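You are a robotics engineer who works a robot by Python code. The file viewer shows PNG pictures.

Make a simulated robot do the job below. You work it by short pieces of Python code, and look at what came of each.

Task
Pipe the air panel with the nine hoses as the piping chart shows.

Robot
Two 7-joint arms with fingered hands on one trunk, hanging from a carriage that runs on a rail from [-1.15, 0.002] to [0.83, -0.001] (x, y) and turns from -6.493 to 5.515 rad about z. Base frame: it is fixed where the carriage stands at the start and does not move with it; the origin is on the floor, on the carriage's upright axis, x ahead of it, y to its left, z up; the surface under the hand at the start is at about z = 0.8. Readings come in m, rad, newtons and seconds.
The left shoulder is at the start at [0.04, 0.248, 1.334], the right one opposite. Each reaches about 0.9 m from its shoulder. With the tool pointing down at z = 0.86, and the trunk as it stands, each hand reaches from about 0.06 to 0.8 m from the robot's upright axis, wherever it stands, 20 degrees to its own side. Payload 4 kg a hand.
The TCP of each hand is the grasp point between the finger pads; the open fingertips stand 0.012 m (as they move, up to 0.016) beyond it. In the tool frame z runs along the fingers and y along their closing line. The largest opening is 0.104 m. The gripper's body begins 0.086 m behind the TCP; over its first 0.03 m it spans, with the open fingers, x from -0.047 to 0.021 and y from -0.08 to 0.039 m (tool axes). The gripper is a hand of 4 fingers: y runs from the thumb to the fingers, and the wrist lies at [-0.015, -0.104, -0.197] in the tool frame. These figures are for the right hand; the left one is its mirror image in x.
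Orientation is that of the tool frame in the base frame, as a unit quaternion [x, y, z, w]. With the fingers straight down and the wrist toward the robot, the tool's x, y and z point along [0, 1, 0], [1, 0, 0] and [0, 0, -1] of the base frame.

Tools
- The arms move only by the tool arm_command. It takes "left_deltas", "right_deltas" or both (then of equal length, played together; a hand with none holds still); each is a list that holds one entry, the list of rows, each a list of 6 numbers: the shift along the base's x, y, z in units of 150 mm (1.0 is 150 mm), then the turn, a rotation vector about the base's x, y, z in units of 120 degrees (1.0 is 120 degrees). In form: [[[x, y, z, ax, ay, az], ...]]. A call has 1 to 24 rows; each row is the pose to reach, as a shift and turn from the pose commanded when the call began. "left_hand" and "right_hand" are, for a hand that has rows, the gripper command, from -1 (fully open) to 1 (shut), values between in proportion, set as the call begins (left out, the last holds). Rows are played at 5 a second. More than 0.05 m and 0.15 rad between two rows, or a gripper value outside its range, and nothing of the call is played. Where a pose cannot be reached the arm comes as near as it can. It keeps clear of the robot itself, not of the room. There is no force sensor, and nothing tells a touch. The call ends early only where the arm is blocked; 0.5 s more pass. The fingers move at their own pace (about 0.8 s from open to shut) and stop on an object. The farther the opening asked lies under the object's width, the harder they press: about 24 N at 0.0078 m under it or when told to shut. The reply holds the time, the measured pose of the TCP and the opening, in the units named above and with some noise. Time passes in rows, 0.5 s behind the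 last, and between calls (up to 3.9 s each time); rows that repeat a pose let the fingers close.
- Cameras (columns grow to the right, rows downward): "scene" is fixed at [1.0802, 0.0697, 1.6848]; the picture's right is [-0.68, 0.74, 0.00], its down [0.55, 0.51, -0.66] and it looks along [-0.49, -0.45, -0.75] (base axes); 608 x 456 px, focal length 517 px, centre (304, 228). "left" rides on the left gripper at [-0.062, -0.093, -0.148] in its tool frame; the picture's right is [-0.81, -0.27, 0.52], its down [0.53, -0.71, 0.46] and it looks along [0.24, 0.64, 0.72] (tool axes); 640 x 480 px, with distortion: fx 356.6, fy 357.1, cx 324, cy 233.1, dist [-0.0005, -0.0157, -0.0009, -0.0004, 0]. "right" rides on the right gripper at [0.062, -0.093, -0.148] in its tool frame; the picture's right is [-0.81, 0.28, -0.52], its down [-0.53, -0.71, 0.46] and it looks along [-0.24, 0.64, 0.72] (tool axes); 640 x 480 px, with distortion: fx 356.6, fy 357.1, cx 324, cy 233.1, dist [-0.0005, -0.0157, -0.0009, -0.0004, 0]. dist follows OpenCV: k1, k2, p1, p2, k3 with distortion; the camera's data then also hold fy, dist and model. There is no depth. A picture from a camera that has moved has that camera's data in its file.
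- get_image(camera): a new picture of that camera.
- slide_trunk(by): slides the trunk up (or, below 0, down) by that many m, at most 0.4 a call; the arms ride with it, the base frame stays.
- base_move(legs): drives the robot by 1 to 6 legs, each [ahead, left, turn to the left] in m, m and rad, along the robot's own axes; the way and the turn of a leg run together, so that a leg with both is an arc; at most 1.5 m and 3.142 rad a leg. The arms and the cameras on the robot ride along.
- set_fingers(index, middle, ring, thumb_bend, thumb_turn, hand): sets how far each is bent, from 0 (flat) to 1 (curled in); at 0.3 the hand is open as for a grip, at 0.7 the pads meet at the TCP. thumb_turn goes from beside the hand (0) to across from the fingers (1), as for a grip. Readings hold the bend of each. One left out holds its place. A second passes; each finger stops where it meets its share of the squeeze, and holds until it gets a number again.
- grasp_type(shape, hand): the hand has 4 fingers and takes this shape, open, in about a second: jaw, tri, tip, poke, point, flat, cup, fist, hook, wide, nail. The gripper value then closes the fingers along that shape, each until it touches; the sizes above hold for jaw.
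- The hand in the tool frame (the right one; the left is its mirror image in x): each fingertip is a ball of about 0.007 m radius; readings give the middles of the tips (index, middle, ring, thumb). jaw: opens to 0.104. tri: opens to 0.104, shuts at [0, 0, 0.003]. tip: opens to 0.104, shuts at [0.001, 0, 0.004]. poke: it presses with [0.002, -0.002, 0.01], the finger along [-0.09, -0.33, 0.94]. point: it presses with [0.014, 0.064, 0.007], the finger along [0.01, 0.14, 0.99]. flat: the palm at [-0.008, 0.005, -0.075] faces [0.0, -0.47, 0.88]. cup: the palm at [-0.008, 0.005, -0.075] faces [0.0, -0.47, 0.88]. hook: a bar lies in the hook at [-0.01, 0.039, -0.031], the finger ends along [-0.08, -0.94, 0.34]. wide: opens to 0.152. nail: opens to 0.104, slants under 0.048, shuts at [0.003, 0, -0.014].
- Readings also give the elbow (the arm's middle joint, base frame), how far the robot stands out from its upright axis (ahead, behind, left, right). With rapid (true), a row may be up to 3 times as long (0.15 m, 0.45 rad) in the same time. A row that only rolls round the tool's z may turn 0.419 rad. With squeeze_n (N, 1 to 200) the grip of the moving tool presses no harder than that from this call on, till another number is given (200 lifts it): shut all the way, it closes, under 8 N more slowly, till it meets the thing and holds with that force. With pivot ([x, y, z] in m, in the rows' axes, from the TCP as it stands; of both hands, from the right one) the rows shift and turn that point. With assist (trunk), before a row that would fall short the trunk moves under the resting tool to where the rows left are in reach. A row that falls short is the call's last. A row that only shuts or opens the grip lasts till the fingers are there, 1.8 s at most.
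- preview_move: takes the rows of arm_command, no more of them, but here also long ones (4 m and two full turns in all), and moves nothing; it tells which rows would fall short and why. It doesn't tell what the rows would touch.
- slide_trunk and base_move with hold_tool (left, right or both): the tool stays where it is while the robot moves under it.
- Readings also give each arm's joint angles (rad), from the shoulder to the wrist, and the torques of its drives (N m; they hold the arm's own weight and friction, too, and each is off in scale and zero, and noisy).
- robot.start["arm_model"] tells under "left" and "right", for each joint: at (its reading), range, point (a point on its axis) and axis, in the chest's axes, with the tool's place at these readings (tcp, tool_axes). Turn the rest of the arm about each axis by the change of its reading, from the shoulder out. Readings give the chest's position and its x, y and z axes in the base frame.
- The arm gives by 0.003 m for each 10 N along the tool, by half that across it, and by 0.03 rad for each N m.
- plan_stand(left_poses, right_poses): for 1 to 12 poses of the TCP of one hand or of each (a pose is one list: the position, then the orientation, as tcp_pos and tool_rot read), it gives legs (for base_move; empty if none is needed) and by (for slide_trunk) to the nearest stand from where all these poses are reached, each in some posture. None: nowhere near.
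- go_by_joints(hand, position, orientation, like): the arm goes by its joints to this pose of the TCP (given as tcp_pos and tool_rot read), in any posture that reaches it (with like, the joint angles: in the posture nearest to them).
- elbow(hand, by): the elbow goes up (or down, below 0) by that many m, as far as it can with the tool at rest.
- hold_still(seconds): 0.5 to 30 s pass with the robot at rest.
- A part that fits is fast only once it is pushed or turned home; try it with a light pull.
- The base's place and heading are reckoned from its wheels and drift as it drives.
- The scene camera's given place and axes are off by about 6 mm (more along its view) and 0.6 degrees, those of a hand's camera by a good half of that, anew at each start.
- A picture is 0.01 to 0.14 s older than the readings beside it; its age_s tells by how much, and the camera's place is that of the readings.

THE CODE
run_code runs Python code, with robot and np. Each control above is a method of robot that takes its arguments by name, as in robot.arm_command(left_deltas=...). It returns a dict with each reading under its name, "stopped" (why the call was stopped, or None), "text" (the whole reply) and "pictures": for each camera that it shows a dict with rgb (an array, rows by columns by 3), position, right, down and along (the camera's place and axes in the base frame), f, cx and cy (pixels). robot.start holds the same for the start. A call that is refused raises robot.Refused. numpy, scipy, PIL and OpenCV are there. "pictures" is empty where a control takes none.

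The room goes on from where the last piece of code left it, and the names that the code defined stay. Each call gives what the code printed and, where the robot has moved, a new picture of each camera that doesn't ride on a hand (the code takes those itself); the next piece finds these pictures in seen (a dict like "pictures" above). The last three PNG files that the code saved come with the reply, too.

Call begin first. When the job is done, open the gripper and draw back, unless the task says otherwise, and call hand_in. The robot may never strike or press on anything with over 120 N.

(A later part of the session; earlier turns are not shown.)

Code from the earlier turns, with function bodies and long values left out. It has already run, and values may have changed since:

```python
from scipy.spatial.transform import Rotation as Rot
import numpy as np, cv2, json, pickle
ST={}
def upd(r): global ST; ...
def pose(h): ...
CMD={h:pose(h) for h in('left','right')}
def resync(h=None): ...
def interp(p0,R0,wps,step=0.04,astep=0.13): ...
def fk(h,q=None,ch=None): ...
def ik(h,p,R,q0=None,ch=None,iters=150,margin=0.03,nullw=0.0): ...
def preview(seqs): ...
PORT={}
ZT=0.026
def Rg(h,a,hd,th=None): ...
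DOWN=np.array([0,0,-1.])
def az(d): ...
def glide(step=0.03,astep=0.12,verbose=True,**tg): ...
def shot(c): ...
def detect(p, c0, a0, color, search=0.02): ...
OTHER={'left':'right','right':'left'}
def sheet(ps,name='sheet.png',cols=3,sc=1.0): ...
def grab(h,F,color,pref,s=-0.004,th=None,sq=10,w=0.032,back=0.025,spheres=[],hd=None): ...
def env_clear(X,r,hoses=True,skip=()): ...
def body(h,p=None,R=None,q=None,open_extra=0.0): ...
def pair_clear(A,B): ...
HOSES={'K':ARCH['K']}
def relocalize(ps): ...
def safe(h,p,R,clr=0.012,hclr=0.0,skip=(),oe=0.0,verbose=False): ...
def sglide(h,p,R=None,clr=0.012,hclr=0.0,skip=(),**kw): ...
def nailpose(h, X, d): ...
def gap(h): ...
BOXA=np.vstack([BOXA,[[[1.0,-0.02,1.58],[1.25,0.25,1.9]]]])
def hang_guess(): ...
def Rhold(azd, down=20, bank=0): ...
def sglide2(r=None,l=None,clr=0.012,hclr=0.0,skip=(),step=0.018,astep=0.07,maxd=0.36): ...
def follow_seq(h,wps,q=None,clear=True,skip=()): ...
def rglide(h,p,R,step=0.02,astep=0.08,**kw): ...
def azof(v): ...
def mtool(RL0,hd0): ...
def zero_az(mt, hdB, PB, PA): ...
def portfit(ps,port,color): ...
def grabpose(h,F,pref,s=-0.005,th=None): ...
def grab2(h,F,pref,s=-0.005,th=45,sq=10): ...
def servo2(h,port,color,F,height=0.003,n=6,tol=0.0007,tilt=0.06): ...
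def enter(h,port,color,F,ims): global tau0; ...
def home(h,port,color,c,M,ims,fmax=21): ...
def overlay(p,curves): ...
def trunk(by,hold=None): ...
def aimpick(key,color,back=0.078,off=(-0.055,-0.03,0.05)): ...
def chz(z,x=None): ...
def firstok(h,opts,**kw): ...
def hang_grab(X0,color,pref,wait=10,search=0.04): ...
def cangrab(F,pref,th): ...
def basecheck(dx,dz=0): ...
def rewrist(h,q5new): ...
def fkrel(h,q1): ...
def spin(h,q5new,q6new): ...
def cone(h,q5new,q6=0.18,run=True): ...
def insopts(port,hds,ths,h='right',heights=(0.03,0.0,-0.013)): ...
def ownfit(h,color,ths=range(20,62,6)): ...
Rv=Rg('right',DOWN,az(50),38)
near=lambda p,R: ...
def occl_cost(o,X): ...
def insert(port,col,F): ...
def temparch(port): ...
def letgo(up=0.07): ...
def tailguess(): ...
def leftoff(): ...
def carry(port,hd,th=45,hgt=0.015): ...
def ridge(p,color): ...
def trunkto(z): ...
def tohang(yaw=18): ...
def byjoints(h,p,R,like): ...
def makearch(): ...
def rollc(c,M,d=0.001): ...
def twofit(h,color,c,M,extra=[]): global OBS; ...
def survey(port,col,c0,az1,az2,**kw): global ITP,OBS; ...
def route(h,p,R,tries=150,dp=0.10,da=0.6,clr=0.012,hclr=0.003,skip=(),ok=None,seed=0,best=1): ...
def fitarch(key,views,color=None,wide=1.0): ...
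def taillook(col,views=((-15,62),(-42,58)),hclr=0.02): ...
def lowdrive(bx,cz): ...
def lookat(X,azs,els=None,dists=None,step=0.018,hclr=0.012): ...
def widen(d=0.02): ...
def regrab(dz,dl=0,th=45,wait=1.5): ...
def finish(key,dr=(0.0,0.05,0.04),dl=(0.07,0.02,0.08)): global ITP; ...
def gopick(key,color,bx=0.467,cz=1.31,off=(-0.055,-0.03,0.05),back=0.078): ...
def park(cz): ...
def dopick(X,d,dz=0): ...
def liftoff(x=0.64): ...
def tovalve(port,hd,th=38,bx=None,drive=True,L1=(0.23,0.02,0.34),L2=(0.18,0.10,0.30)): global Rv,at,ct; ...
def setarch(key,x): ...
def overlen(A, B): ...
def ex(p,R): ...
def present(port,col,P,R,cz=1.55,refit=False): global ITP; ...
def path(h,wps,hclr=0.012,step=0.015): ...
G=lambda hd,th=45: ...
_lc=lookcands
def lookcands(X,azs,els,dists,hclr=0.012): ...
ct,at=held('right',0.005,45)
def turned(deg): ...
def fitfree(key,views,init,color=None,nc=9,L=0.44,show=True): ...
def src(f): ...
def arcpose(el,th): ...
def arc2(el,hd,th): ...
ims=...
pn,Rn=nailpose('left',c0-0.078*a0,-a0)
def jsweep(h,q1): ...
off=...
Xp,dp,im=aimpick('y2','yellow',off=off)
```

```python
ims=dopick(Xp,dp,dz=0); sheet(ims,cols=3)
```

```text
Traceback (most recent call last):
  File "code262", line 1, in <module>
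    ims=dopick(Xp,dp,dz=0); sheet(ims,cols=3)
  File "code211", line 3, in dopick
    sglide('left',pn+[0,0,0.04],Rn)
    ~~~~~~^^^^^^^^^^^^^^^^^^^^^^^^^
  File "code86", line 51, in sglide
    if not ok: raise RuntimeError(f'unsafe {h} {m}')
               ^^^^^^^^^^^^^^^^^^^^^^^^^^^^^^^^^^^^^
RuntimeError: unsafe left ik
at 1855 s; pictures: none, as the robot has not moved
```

```python
pn,Rn=nailpose('left',Xp,dp)
pv=preview({'left':interp(*CMD['left'],[(pn+[0,0,0.04],Rn),(pn,Rn)],0.03,0.12)}); print(pv[0],pv[1][:400])
print(ik('left',pn+[0,0,0.04],Rn),ik('left',pn,Rn))
if pv[0]:
    glide(left=(pn+[0,0,0.04],Rn),step=0.02,verbose=False); print(ST['left_joint angles'])
    ims=dopick(Xp,dp,dz=0); sheet(ims,cols=3)
```

```text
True every row is in reach
left fingertips at the last pose, as now bent (base frame): [[0.737, -0.631, 0.806], [0.757, -0.642, 0.839], [0.76, -0.659, 0.847], [0.77, -0.633, 0.807]]
(array([ 1.236 ,  0.0919, -1.3793,  0.0649, -1.0899,  1.3975,  1.3311]), np.float64(0.023017835423167207)) (array([ 1.178 ,  0.0903, -1.3736,  0.0649, -1.0855,  1.3295,  1.2914]), np.float64(0.011759571515238295))
[1.18, 0.463, -1.422, 0.785, -1.127, 1.189, 1.642]
left at [ 0.7511 -0.635   0.8046] err [-1.6  0.4  0.4] aerr [-3.  8. -2.] q [ 1.15  0.4  -1.41  0.66 -1.12  1.18  1.56]
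closed gap 15.6
lifted gap 15.5
at 1864 s; pictures: scene, sheet.png
```

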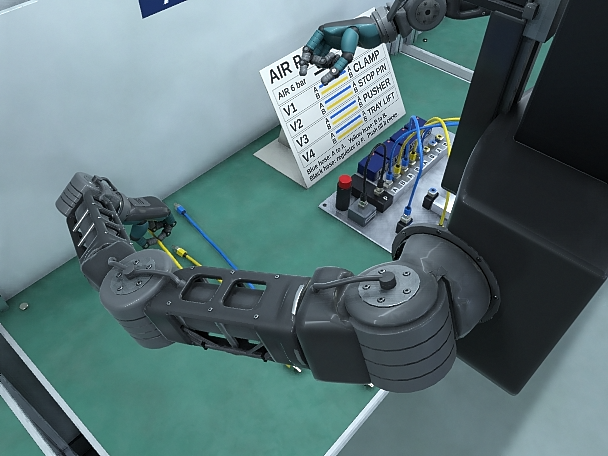

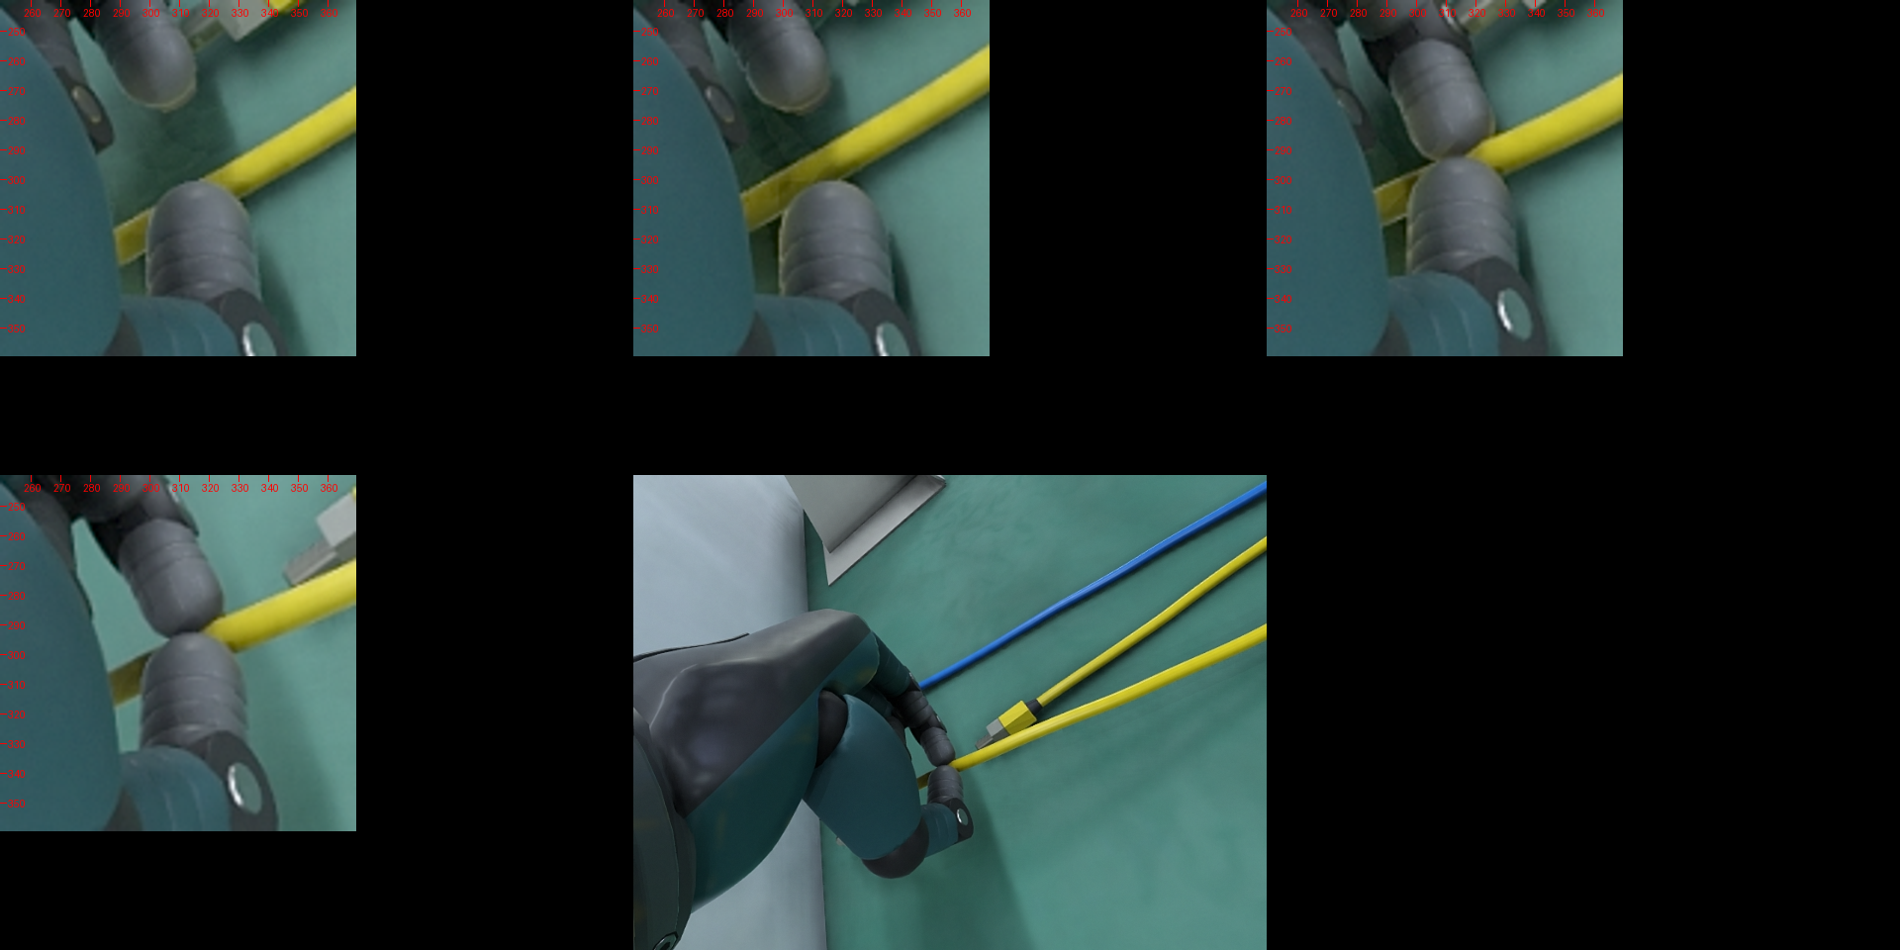

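```python
liftoff(0.745)
tohang(18)
sheet([shot('left'),shot('scene')],cols=2)
```

```text
15.5
15.5 [1.326, 1.018, -1.398, 1.826, -1.199, 1.134, 2.217] [1.0803, -0.2302, 1.2003]
[0.789, 0.827, -0.705, 1.824, -1.515, 1.468, 2.29] [1.0424, -0.221, 1.0914]
trunk [0.5686, -0.0011, 1.5195] None
15.5 [ 0.7427 -0.4818  1.2747] [1.0438, -0.2233, 1.3714]
base [0.4698, -0.0015, 1.5189] [0.4725, -0.0032, -1.564]
route left 19 [0.077 0.31  0.228 0.081] [ 0.21  0.66 -0.95  2.33 -1.07 -1.46  1.3 ]
15.5 [-0.239, 0.204, -0.545, 2.327, -1.29, -0.937, 1.077] [0.7692, 0.011, 1.1993]
at 1892 s; pictures: scene, sheet.png
```

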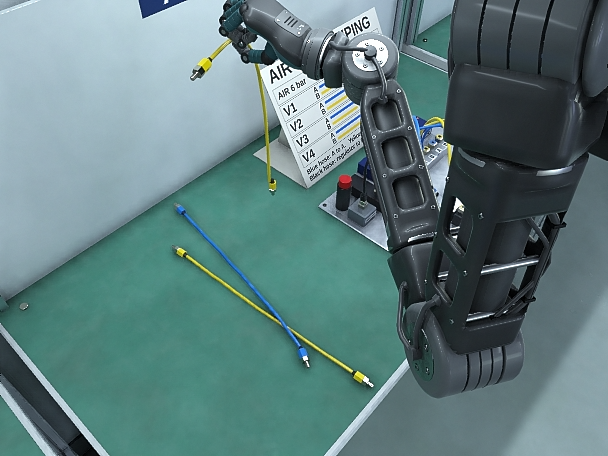

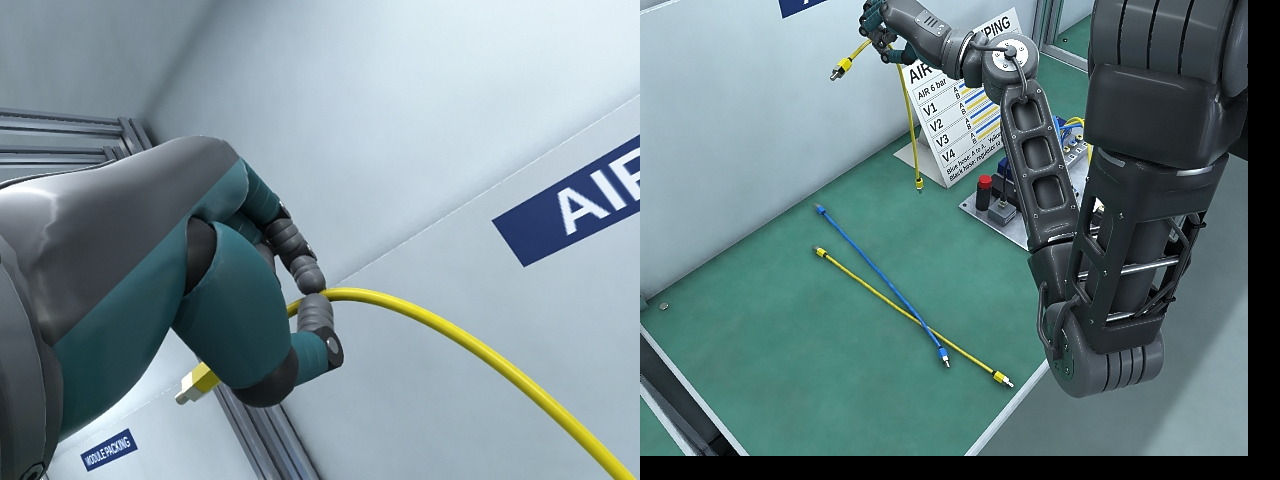

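```python
print(ST['right_joint angles'],CMD['right'][0],hang_guess())
try: Fh=hang_grab(hang_guess(),'yellow',-60,wait=9)
except RuntimeError as e:
    print(e); byjoints('right',[0.27,-0.45,1.24],Rg('right',DOWN,az(5),50),[0.3,0.56,-0.89,1.6,0.87,-0.37,0.78]); Fh=hang_grab(hang_guess(),'yellow',-60,wait=6)
print(Fh['c'],Fh['a'],azof(Fh['cd'])%60,Fh['each'],ST['right_joint angles'])
for pref in(-60,-30): cangrab(Fh,pref,45)
```

```text
[2.349, 1.295, -2.327, 2.26, 1.864, -0.33, 1.054] [ 0.351  -0.4696  1.451 ] [ 0.5706 -0.4878  0.9408]
route right 0 [0.119 0.067 0.151 0.251] [ 0.64  0.65 -1.39  1.53  0.26 -0.16  1.71]
first [ 0.5572 -0.4944  0.9374] 0.8
route right 0 [0.118 0.048 0.121 0.306] [-0.17 -0.1  -0.75  1.48 -1.17 -0.97  2.42]
locate [ 0.5535 -0.4924  0.9433] [-0.004 -0.004 -1.   ] corner az 49 col [0.82, 0.81] res 0.6 [np.float64(0.159), np.float64(0.174)]
[ 0.5535 -0.4924  0.9433] [-0.0039 -0.0037 -1.    ] 49.34893353398265 [np.float64(0.159), np.float64(0.174)] [-0.051, 0.024, -0.915, 1.489, -1.031, -1.1, 2.508]
45 -71 (array([ 0.2 , -0.32, -0.85,  0.85, -1.1 , -1.24,  2.81]), array([0.119, 0.076, 0.107, 0.079])) False right hand would fall short: row 4 (row 4: the arm would meet the robot's body; short by 0.008 m and 0.0 rad; the last pose is in reach with the trunk moved by -0.05 m; with assist the robot looks for
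45 -11 (array([ 0.26,  0.21, -0.99,  1.28, -0.34, -0.4 ,  1.84]), array([0.111, 0.026, 0.135, 0.494])) True
at 1918 s; pictures: scene
```

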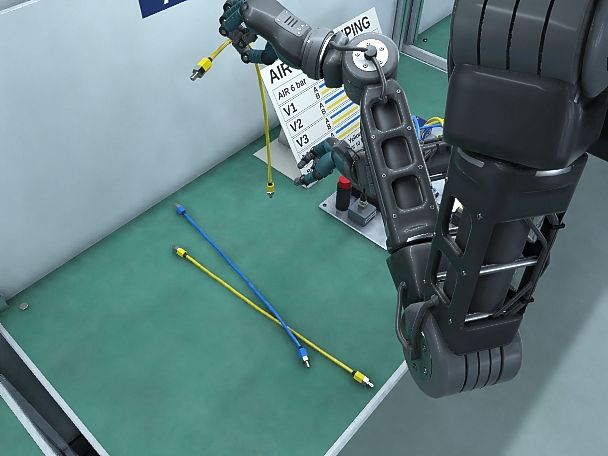

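```python
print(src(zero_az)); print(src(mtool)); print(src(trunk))
trunk(-0.05,'both'); print(ST['left_joint angles'],ST['right_joint angles'],gap('left'))
upd(robot.hold_still(seconds=3))
print(cangrab(Fh,-60,45))
```

```text
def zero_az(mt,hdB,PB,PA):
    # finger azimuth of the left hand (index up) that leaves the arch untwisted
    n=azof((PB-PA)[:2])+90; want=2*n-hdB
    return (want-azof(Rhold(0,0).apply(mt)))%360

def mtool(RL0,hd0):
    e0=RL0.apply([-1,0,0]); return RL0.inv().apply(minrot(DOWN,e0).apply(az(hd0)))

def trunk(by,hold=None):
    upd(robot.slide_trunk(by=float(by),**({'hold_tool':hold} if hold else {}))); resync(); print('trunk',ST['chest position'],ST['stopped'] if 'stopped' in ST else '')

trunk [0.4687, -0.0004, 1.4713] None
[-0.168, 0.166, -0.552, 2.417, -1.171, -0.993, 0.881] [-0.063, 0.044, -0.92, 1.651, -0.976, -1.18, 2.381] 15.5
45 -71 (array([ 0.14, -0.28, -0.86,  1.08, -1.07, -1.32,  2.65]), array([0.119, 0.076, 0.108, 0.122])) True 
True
at 1922 s; pictures: scene
```

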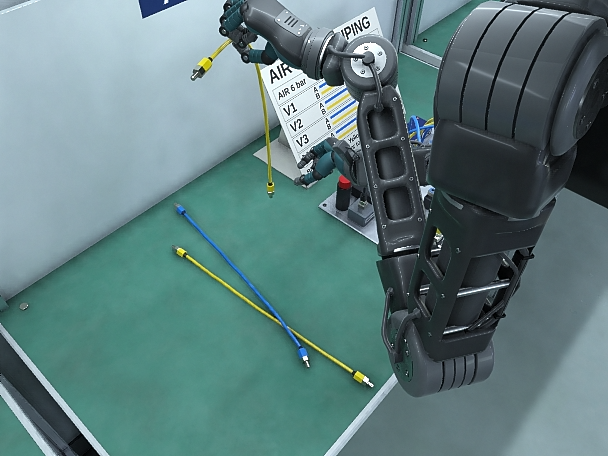

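```python
upd(robot.hold_still(seconds=3))
b2=shot('right'); X1,cs=detect(b2,Fh['c'],DOWN,'yellow',0.012); print(X1-Fh['c'],cs)
RL0=pose('left')[1]
ims=grab('right',Fh,'yellow',-60,s=-0.004,th=45); sheet(ims,cols=3)
MT=mtool(RL0,-71); print('zero az',zero_az(MT,40,PORT['V3B'],PORT['PB']))
```

```text
[-0.0003 -0.0005  0.0007] 0.7884761095046997
grab shift [ 0.5  0.6 -0.4] col 0.64 [np.float64(0.166)]
closed 0.0061 [0.0019 0.0094 0.0038] [-0.0004 -0.0134  0.0032] gap 22.9
zero az 350.423004337644
at 1931 s; pictures: scene, sheet.png
```

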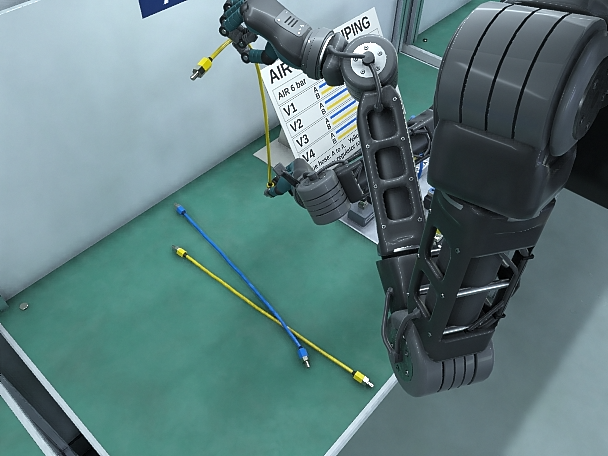

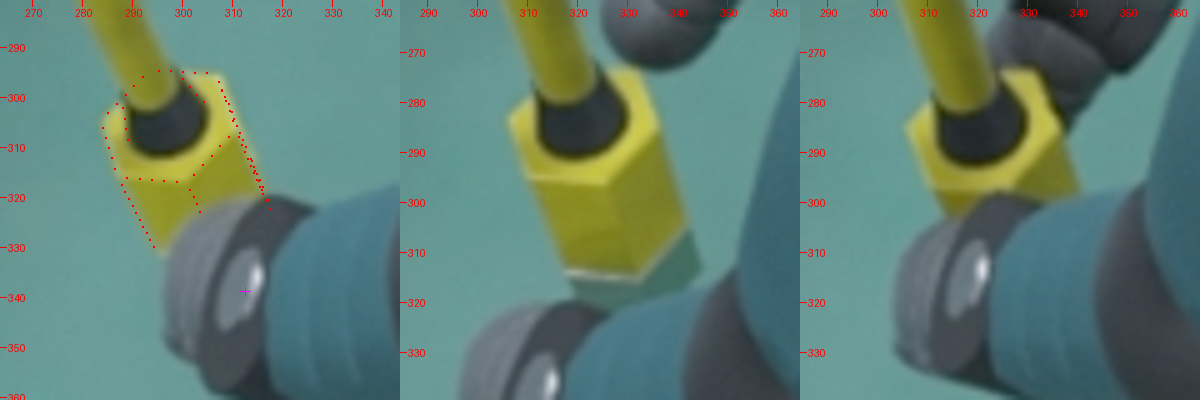

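```python
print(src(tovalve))
trunk(0.05,'both')
makearch(); sheet([shot('left'),shot('right')],cols=2)
```

```text
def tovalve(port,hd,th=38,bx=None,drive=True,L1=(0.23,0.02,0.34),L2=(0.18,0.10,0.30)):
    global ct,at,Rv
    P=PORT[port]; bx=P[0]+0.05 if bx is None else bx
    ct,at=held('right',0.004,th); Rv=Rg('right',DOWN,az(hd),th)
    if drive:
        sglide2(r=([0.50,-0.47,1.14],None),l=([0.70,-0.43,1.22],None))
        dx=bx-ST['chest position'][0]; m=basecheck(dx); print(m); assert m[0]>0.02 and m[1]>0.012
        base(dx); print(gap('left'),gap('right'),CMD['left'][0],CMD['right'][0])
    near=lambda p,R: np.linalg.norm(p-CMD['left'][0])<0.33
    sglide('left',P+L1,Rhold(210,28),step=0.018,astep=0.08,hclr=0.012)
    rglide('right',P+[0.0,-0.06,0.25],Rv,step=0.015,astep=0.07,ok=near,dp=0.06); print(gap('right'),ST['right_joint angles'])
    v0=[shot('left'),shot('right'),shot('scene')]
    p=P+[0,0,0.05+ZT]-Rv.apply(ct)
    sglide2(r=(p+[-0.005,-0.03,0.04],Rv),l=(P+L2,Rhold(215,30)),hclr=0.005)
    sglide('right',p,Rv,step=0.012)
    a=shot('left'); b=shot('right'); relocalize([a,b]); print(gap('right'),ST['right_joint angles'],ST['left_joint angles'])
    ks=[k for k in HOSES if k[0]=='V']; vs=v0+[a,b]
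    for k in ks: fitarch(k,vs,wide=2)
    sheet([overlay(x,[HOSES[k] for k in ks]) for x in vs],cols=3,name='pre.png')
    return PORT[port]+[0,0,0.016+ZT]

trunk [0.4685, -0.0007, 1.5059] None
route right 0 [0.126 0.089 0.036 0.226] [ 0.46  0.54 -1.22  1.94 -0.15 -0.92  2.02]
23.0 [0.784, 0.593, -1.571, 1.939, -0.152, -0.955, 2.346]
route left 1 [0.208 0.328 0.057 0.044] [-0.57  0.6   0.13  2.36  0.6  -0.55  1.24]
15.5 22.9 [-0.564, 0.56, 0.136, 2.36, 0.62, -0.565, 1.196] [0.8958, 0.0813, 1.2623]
at 1944 s; pictures: scene, sheet.png
```

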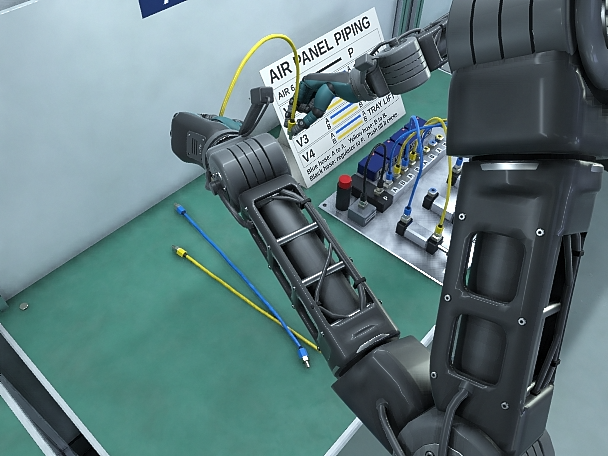

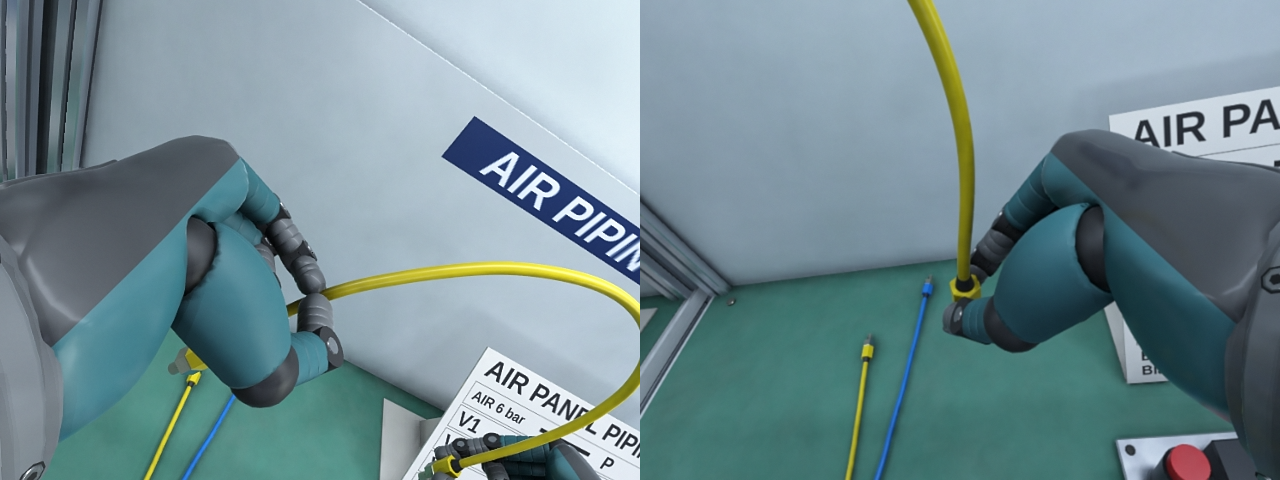

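```python
_fitarch=fitarch; FREE={'V1A','V3A'}
def fitarch(key,views,color=None,wide=1.0):
    if key in FREE: return
    _fitarch(key,views,color,wide)
YMIN=-0.30
c0=tovalve('V3B',36); print(CMD['left'][0],CMD['right'][0],ST['left_elbow'])
```

```text
moved [0.212 0.159 0.189] gaps 15.5 22.9
[0.211 0.134]
base [0.1766, -0.0001, 1.5094] [0.1756, -0.0004, -1.565]
15.5 23.1 [ 0.4071 -0.429   1.2203] [ 0.2075 -0.4696  1.141 ]
route right 0 [0.198 0.137 0.176 0.092] [ 1.67  0.65 -2.47  1.81  0.86  0.18  1.4 ]
22.5 [1.616, 0.702, -2.391, 1.81, 0.492, 0.145, 1.71]
Traceback (most recent call last):
  File "code269", line 6, in <module>
    c0=tovalve('V3B',36); print(CMD['left'][0],CMD['right'][0],ST['left_elbow'])
  File "code215", line 14, in tovalve
    sglide2(r=(p+[-0.005,-0.03,0.04],Rv),l=(P+L2,Rhold(215,30)),hclr=0.005)
    ~~~~~~~^^^^^^^^^^^^^^^^^^^^^^^^^^^^^^^^^^^^^^^^^^^^^^^^^^^^^^^^^^^^^^^^
  File "code99", line 13, in sglide2
    if e>0.003: raise RuntimeError(f'ik {h} {i}/{n} {q[h].round(2)}')
                ^^^^^^^^^^^^^^^^^^^^^^^^^^^^^^^^^^^^^^^^^^^^^^^^^^^^^
RuntimeError: ik left 0/4 [-0.89  0.34  0.01  2.49  0.38 -0.39  1.08]
at 1954 s; pictures: scene
```

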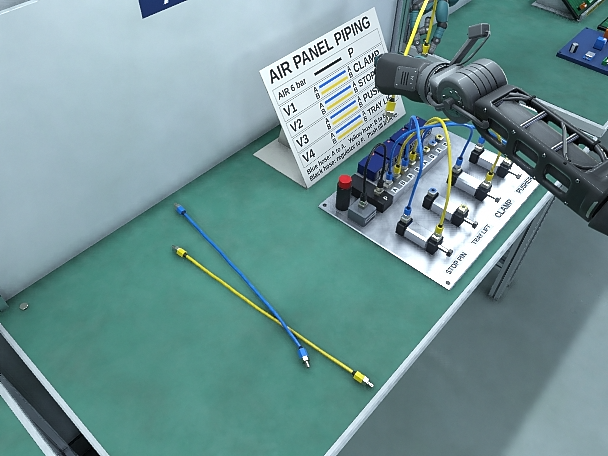

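```python
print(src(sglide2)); print(ST['left_joint angles'],CMD['left'][0],ST['left_elbow'],CMD['right'][0])
P=PORT['V3B']
for L2 in [(0.18,0.10,0.30),(0.18,0.08,0.29),(0.16,0.06,0.30),(0.16,0.10,0.28),(0.15,0.12,0.27)]:
    for a_,d_ in((215,30),(200,20),(190,10),(200,10)):
        f=follow_seq('left',[(P+L2,Rhold(a_,d_))]); print(L2,a_,d_,None if f is None else (f[0].round(2),f[1].round(3)))
```

```text
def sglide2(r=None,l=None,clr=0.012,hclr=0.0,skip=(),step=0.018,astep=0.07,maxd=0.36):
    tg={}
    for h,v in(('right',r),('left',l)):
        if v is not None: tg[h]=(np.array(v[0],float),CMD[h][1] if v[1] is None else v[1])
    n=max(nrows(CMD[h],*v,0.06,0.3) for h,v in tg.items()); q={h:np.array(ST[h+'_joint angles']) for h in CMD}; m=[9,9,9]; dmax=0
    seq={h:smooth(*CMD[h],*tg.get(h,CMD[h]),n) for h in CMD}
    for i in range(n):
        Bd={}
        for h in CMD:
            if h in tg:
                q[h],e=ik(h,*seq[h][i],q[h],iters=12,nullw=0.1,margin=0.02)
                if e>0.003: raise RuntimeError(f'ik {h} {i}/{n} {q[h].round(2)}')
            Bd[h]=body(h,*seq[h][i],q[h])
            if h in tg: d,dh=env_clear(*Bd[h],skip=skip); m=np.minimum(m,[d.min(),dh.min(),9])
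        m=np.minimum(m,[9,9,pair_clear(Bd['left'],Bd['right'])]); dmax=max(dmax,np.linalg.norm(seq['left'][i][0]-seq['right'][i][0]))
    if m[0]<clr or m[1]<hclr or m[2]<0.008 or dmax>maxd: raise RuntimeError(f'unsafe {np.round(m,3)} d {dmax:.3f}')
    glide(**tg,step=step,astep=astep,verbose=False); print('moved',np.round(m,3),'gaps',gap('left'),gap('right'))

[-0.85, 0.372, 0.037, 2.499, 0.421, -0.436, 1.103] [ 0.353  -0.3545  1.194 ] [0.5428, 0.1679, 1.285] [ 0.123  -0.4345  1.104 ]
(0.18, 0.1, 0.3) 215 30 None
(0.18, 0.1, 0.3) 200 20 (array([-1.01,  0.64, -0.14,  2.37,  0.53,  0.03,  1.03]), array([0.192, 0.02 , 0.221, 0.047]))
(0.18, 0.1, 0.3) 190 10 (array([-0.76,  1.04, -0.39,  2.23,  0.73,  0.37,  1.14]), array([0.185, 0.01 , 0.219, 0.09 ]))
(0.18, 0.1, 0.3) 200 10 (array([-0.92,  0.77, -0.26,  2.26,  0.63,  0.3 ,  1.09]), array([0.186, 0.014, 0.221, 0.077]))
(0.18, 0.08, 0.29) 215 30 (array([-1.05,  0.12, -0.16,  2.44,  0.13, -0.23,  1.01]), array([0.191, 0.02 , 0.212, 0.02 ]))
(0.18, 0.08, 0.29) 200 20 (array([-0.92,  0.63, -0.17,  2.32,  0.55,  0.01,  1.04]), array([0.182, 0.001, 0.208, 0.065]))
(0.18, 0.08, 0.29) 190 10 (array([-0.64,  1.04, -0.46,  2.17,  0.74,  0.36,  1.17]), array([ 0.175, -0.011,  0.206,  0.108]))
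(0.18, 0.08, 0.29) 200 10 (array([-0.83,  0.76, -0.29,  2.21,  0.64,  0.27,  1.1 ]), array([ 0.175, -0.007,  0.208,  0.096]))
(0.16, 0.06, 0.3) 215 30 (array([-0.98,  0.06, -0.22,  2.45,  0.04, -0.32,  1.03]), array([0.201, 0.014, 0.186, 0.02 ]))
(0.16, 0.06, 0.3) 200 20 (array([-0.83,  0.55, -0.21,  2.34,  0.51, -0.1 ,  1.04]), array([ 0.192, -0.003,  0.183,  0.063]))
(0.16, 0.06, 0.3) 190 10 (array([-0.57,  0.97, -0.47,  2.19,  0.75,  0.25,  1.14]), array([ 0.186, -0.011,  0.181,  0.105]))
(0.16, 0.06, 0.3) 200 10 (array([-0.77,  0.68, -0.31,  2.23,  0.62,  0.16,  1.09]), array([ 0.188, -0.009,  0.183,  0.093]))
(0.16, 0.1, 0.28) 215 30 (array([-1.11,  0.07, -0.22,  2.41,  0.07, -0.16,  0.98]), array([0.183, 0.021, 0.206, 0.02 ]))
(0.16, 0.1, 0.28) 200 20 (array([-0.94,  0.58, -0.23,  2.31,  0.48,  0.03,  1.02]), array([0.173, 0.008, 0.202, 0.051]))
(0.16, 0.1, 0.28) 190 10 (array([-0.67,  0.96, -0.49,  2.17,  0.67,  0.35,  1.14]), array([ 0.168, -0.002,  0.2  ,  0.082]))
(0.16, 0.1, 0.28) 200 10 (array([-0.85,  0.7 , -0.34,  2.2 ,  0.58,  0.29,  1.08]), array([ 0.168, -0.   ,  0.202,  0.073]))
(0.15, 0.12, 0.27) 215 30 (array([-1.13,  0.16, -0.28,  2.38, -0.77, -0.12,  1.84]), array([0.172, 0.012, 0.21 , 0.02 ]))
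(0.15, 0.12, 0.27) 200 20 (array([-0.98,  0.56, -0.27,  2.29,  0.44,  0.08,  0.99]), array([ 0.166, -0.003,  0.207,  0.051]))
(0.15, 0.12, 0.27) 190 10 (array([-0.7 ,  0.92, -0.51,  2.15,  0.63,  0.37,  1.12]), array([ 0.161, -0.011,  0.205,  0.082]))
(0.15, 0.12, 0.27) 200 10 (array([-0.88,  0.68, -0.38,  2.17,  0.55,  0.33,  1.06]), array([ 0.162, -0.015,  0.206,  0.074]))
at 1954 s; pictures: none, as the robot has not moved
```

```python
def tovalve2(port,L2,RL,hclr=0.005):
    P=PORT[port]; p=P+[0,0,0.05+ZT]-Rv.apply(ct)
    sglide2(r=(p+[-0.005,-0.03,0.04],Rv),l=(P+L2,RL),hclr=hclr)
    sglide('right',p,Rv,step=0.012)
    a=shot('left'); b=shot('right'); relocalize([a,b]); print(gap('right'),ST['right_joint angles'],ST['left_joint angles'])
    sheet([overlay(x,[HOSES[k][:49:2] for k in HOSES if k[0]=='V']) for x in (a,b)],cols=2,name='pre.png')
    return PORT[port]+[0,0,0.016+ZT]
c0=tovalve2('V3B',(0.18,0.105,0.305),Rhold(195,12))
```

```text
moved [0.093 0.019 0.24 ] gaps 15.5 22.5
reloc 28 [-1.1 -1.6 -0.8] rms 1.35
reloc 27 [-0.   0.  -0.3] rms 0.86
23.3 [1.011, 0.66, -2.084, 1.477, 0.431, 0.176, 1.421] [-0.929, 0.869, -0.234, 2.292, 0.604, 0.269, 1.154]
at 1960 s; pictures: scene, pre.png
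```

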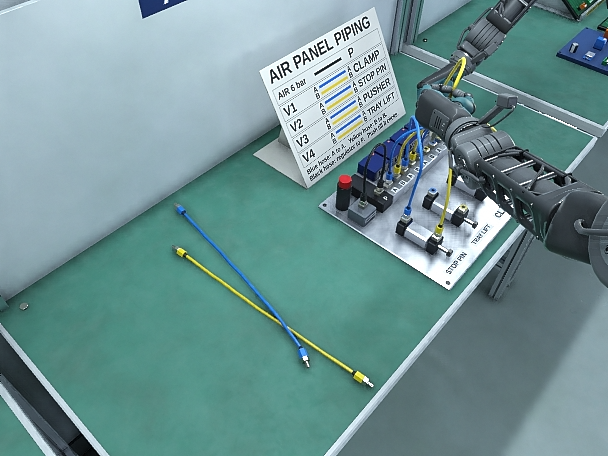

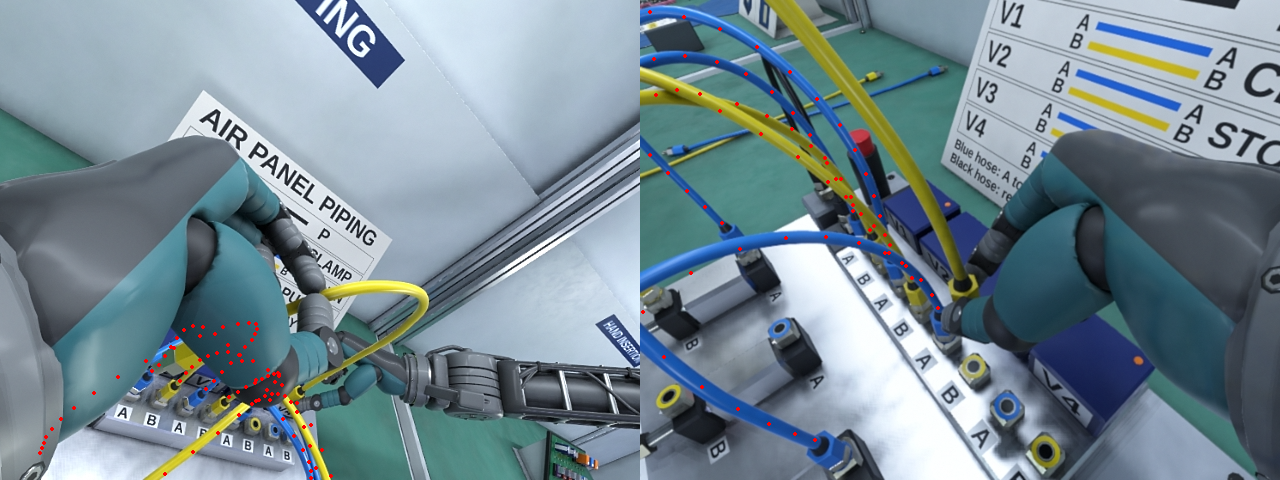

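```python
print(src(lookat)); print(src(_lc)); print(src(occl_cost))
sglide('right',c0-Rv.apply(ct),Rv,clr=0.008,step=0.012); print(gap('right'))
rglide('left',[0.28,-0.185,1.12],Rhold(180,10),hclr=0.008,dp=0.03,da=0.2); print(ST['left_joint angles'],ST['left_elbow'],gap('left'))
```

```text
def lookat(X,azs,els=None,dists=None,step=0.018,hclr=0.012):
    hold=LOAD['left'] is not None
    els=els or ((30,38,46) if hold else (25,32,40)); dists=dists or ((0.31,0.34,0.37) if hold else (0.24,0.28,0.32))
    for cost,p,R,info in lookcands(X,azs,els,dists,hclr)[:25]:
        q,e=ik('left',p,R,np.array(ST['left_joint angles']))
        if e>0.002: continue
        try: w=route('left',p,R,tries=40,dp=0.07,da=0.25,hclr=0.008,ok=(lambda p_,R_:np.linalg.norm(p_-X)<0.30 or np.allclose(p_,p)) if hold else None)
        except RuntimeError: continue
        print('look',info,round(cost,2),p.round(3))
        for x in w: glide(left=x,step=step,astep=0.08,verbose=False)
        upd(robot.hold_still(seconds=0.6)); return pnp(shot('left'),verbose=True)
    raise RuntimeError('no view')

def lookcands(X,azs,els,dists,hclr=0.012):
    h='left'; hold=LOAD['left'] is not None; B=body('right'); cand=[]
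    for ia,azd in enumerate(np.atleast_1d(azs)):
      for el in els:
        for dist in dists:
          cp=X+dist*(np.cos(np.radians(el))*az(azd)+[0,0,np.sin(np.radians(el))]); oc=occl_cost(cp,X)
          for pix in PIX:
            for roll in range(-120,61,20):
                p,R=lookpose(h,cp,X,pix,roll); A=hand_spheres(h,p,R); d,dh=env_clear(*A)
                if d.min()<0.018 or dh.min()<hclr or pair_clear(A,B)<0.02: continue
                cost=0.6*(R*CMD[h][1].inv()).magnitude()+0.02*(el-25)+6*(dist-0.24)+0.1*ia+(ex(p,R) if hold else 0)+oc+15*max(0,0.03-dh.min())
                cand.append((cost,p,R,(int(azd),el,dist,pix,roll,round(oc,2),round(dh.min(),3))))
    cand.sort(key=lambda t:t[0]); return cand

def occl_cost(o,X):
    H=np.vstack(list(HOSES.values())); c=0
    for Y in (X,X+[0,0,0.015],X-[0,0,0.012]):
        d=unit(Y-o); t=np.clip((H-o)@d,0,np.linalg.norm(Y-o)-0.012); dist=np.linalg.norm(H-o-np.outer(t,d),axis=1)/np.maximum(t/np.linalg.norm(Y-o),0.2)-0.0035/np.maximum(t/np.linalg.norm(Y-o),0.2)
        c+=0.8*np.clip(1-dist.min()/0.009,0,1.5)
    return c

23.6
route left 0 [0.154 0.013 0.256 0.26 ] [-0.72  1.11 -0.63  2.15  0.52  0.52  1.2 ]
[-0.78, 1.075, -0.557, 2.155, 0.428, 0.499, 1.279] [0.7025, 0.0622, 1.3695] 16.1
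at 1964 s; pictures: scene
```

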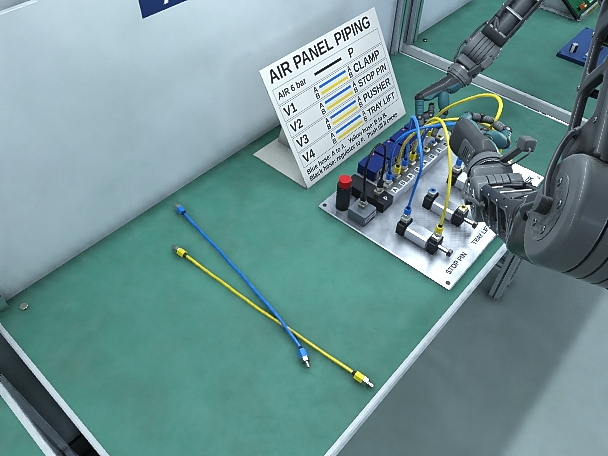

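```python
X=PORT['V3B']+[0,0,0.015]
for a_ in (60,70,80,90,100,110,120):
    cs=lookcands(X,[a_],(24,30,38,46),(0.31,0.34,0.37,0.40)); print(a_,[(round(c_[0],2),c_[1].round(2).tolist(),c_[3]) for c_ in cs[:2]])
```

```text
60 [(np.float64(3.6), [0.25, -0.21, 0.97], (60, 38, 0.4, (420, 370), -100, np.float64(0.0), np.float64(0.016))), (np.float64(3.68), [0.22, -0.24, 0.94], (60, 46, 0.34, (470, 330), -100, np.float64(0.35), np.float64(0.015)))]
70 [(np.float64(2.19), [0.23, -0.21, 0.98], (70, 38, 0.4, (420, 370), -80, np.float64(0.0), np.float64(0.032))), (np.float64(2.41), [0.24, -0.22, 1.0], (70, 38, 0.4, (420, 370), -60, np.float64(0.0), np.float64(0.016)))]
80 [(np.float64(2.97), [0.23, -0.26, 0.94], (80, 24, 0.31, (500, 400), -40, np.float64(0.26), np.float64(0.016))), (np.float64(3.12), [0.2, -0.24, 0.95], (80, 24, 0.34, (420, 370), -40, np.float64(0.36), np.float64(0.035)))]
90 [(np.float64(2.16), [0.2, -0.21, 0.95], (90, 38, 0.34, (500, 400), -80, np.float64(0.0), np.float64(0.027))), (np.float64(2.27), [0.2, -0.19, 0.97], (90, 38, 0.37, (500, 400), -80, np.float64(0.0), np.float64(0.034)))]
100 [(np.float64(2.12), [0.17, -0.17, 0.94], (100, 30, 0.37, (500, 400), -80, np.float64(0.0), np.float64(0.021))), (np.float64(2.21), [0.16, -0.14, 0.96], (100, 30, 0.4, (500, 400), -80, np.float64(0.0), np.float64(0.043)))]
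110 [(np.float64(2.26), [0.13, -0.16, 0.93], (110, 24, 0.37, (500, 400), -80, np.float64(0.0), np.float64(0.027))), (np.float64(2.36), [0.08, -0.15, 0.94], (110, 30, 0.4, (470, 330), -100, np.float64(0.0), np.float64(0.034)))]
120 [(np.float64(2.29), [0.05, -0.16, 0.94], (120, 30, 0.4, (470, 330), -100, np.float64(0.0), np.float64(0.031))), (np.float64(2.47), [0.07, -0.14, 0.95], (120, 30, 0.4, (500, 400), -100, np.float64(0.0), np.float64(0.042)))]
at 1964 s; pictures: none, as the robot has not moved
```

```python
YMIN=-0.22
upd(robot.elbow(hand='left',by=0.08)); resync(); print(ST['left_joint angles'])
Fj=survey('V3B','yellow',c0,[100],[70,72],els=(30,38,42),dists=(0.37,0.40,0.42))
print(ST['left_joint angles'])
```

```text
[0.929, 1.119, -2.489, 2.15, 1.316, 1.023, 0.67]
route left 0 [0.039 0.021 0.188 0.193] [-0.36 -0.13 -1.18  1.01  1.63  1.81  0.25]
look (100, 30, 0.37, (500, 400), -80, np.float64(0.0), np.float64(0.021)) 2.12 [ 0.166 -0.168  0.944]
pnp 8 d [-0.6 -3.3 -0.7 -1.7 -2.7  0.6] rms 0.09
route left 0 [0.04  0.029 0.187 0.284] [-0.32  0.54 -1.3   1.78  1.76  1.33  0.17]
look (70, 38, 0.4, (420, 370), -80, np.float64(0.0), np.float64(0.032)) 1.93 [ 0.233 -0.208  0.984]
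pnp 8 d [-1.5 -1.  -0.2 -2.  -1.3  1.8] rms 0.07
pnp 15 d [-0.1 -1.   0.1  0.5  0.7  0.2] rms 0.12
[-2.  -2.8 17.9] [-0.041 -0.001 -0.999] [0.209 0.181 0.162] in tool [-0.3 -0.5  4.4] [-0.64 -0.02  0.77] 23.3 15.6
[-0.222, 0.557, -1.414, 1.775, 1.829, 1.408, 0.195]
at 1979 s; pictures: scene, sheet.png
```

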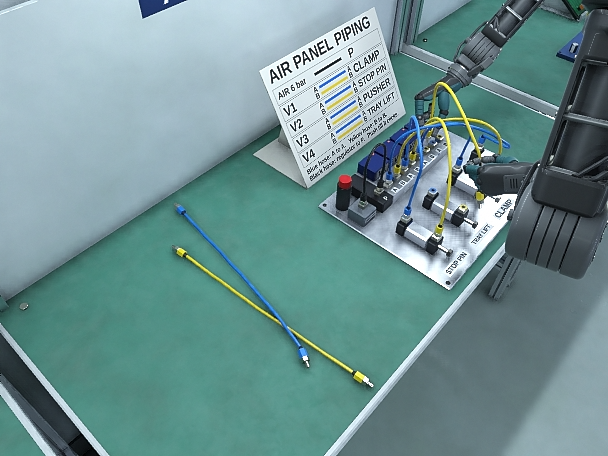

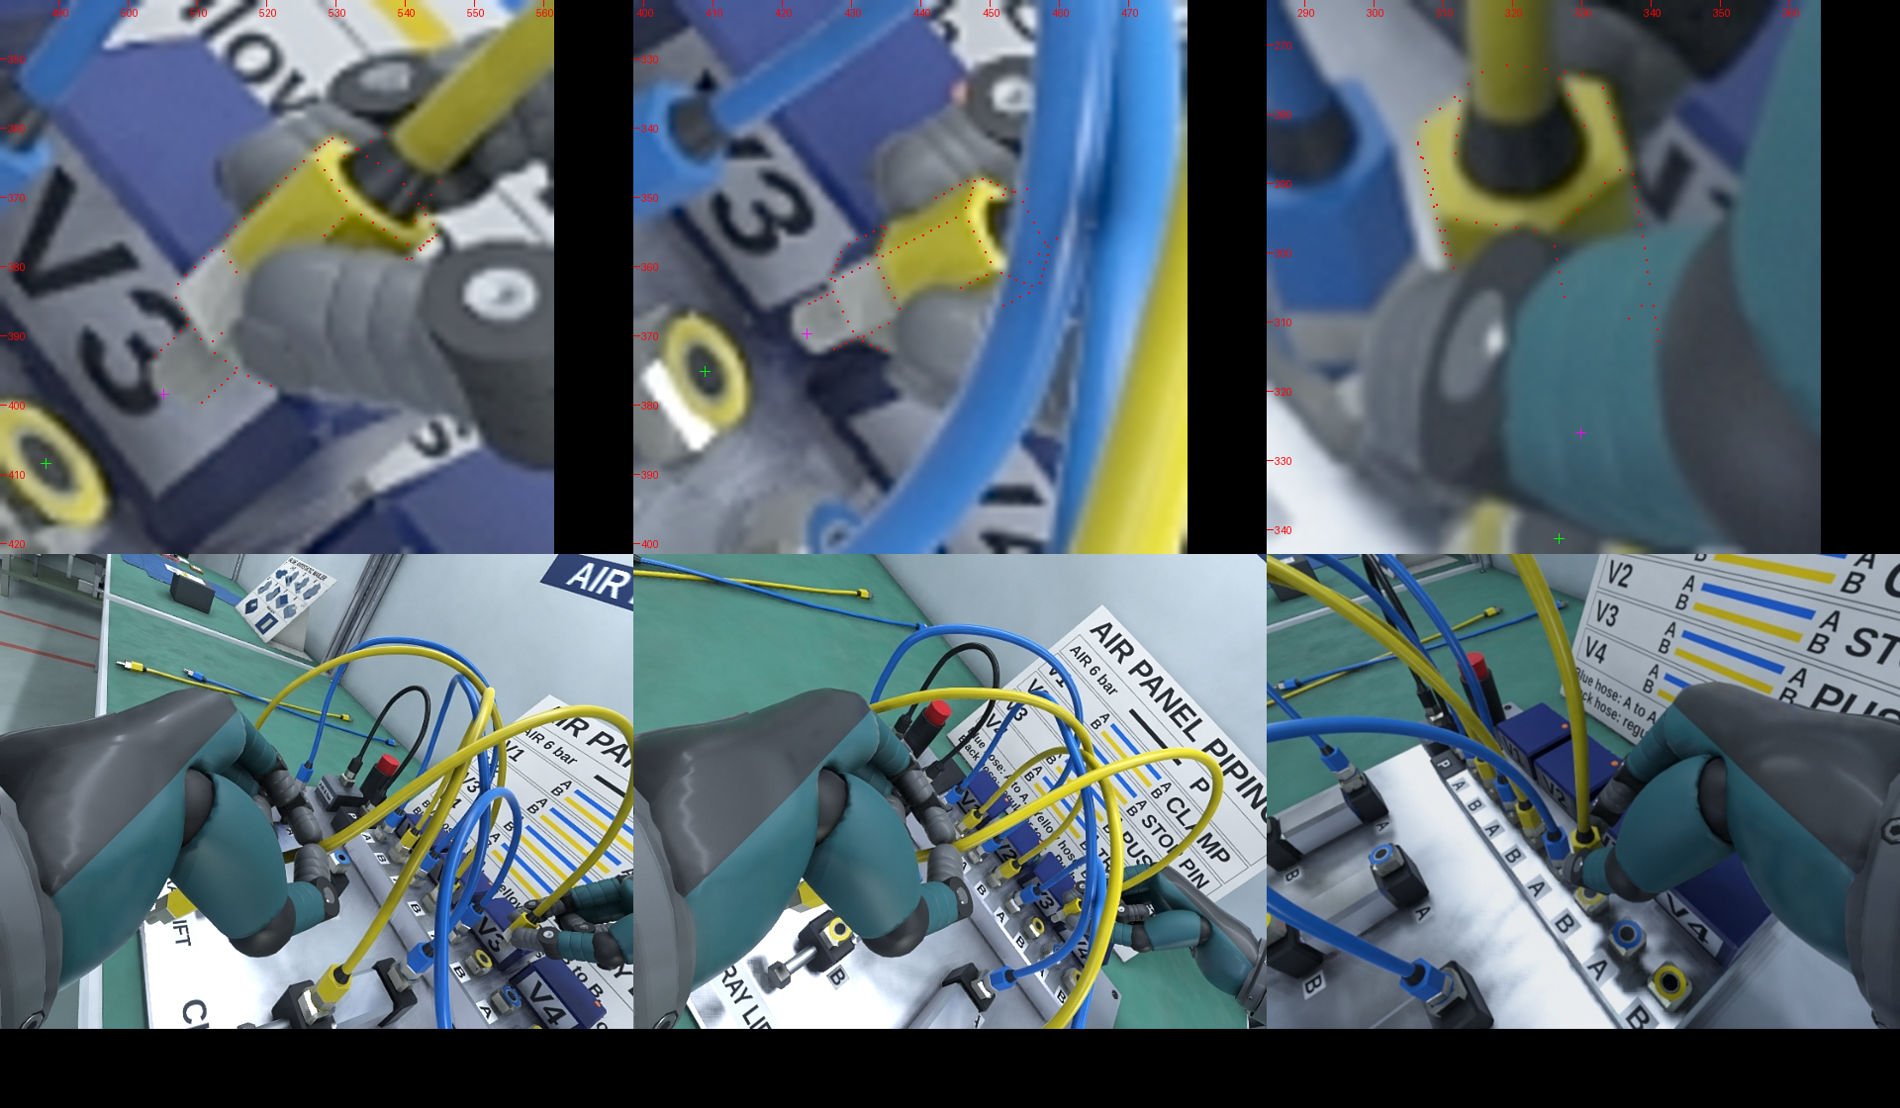

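```python
c,M,ok=insert('V3B','yellow',Fj); print(ok,gap('left'))
```

```text
aligned [1.2 0.7 7.1] [ 0.001  0.015 -1.   ]
servo [-0.7 -0.8  2.6] [ 0.     0.015 -1.   ] [0.173 0.136] in tool [ 0.8 -0.1  3.9] [-0.64 -0.04  0.77] 22.7
servo [0.5 0.9 3.5] [ 0.     0.039 -0.999] [0.18  0.141] in tool [ 0.8 -0.1  4.1] [-0.63 -0.06  0.78] 22.7
servo [ 0.3 -1.2  3.7] [ 0.001  0.011 -1.   ] [0.176 0.133] in tool [ 1.  -0.2  3.9] [-0.64 -0.03  0.77] 22.7
servo [-0.4 -0.1  2.2] [ 0.002  0.027 -1.   ] [0.174 0.139] in tool [ 0.7 -0.1  4. ] [-0.63 -0.05  0.78] 22.7
nom 2.0 depth 2.1 lat -0.2 a [ 0.02 -0.03 -1.  ] F [-0.3  0.   0.8] gap 22.7 sc 0.23
nom 4.0 depth 3.1 lat -0.4 a [ 0.02 -0.03 -1.  ] F [-0.3  0.1  3. ] gap 22.9 sc 0.22
nom 7.0 depth 4.9 lat 0.0 a [ 0.02  0.07 -1.  ] F [-1.1  0.2  5.6] gap 22.9 sc 0.20
nom 10.0 depth 6.9 lat 0.3 a [-0.02 -0.   -1.  ] F [-0.   0.7  7.4] gap 24.5 sc 0.22
home depth 7.1 a [-0.03  0.01 -1.  ] F [-0.7  1.4 12.8] gap 21.9 sc 0.23
home depth 7.9 a [-0.03  0.01 -1.  ] F [-0.3  2.  17.8] gap 21.9 sc 0.23
home depth 12.0 a [-0.03  0.   -1.  ] F [-1.   1.2 16.7] gap 21.9 sc 0.22
pull [ 1.1 -1.2 -8.5] depth 13.7
holds True
True 15.6
at 1991 s; pictures: scene, sheet.png
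```

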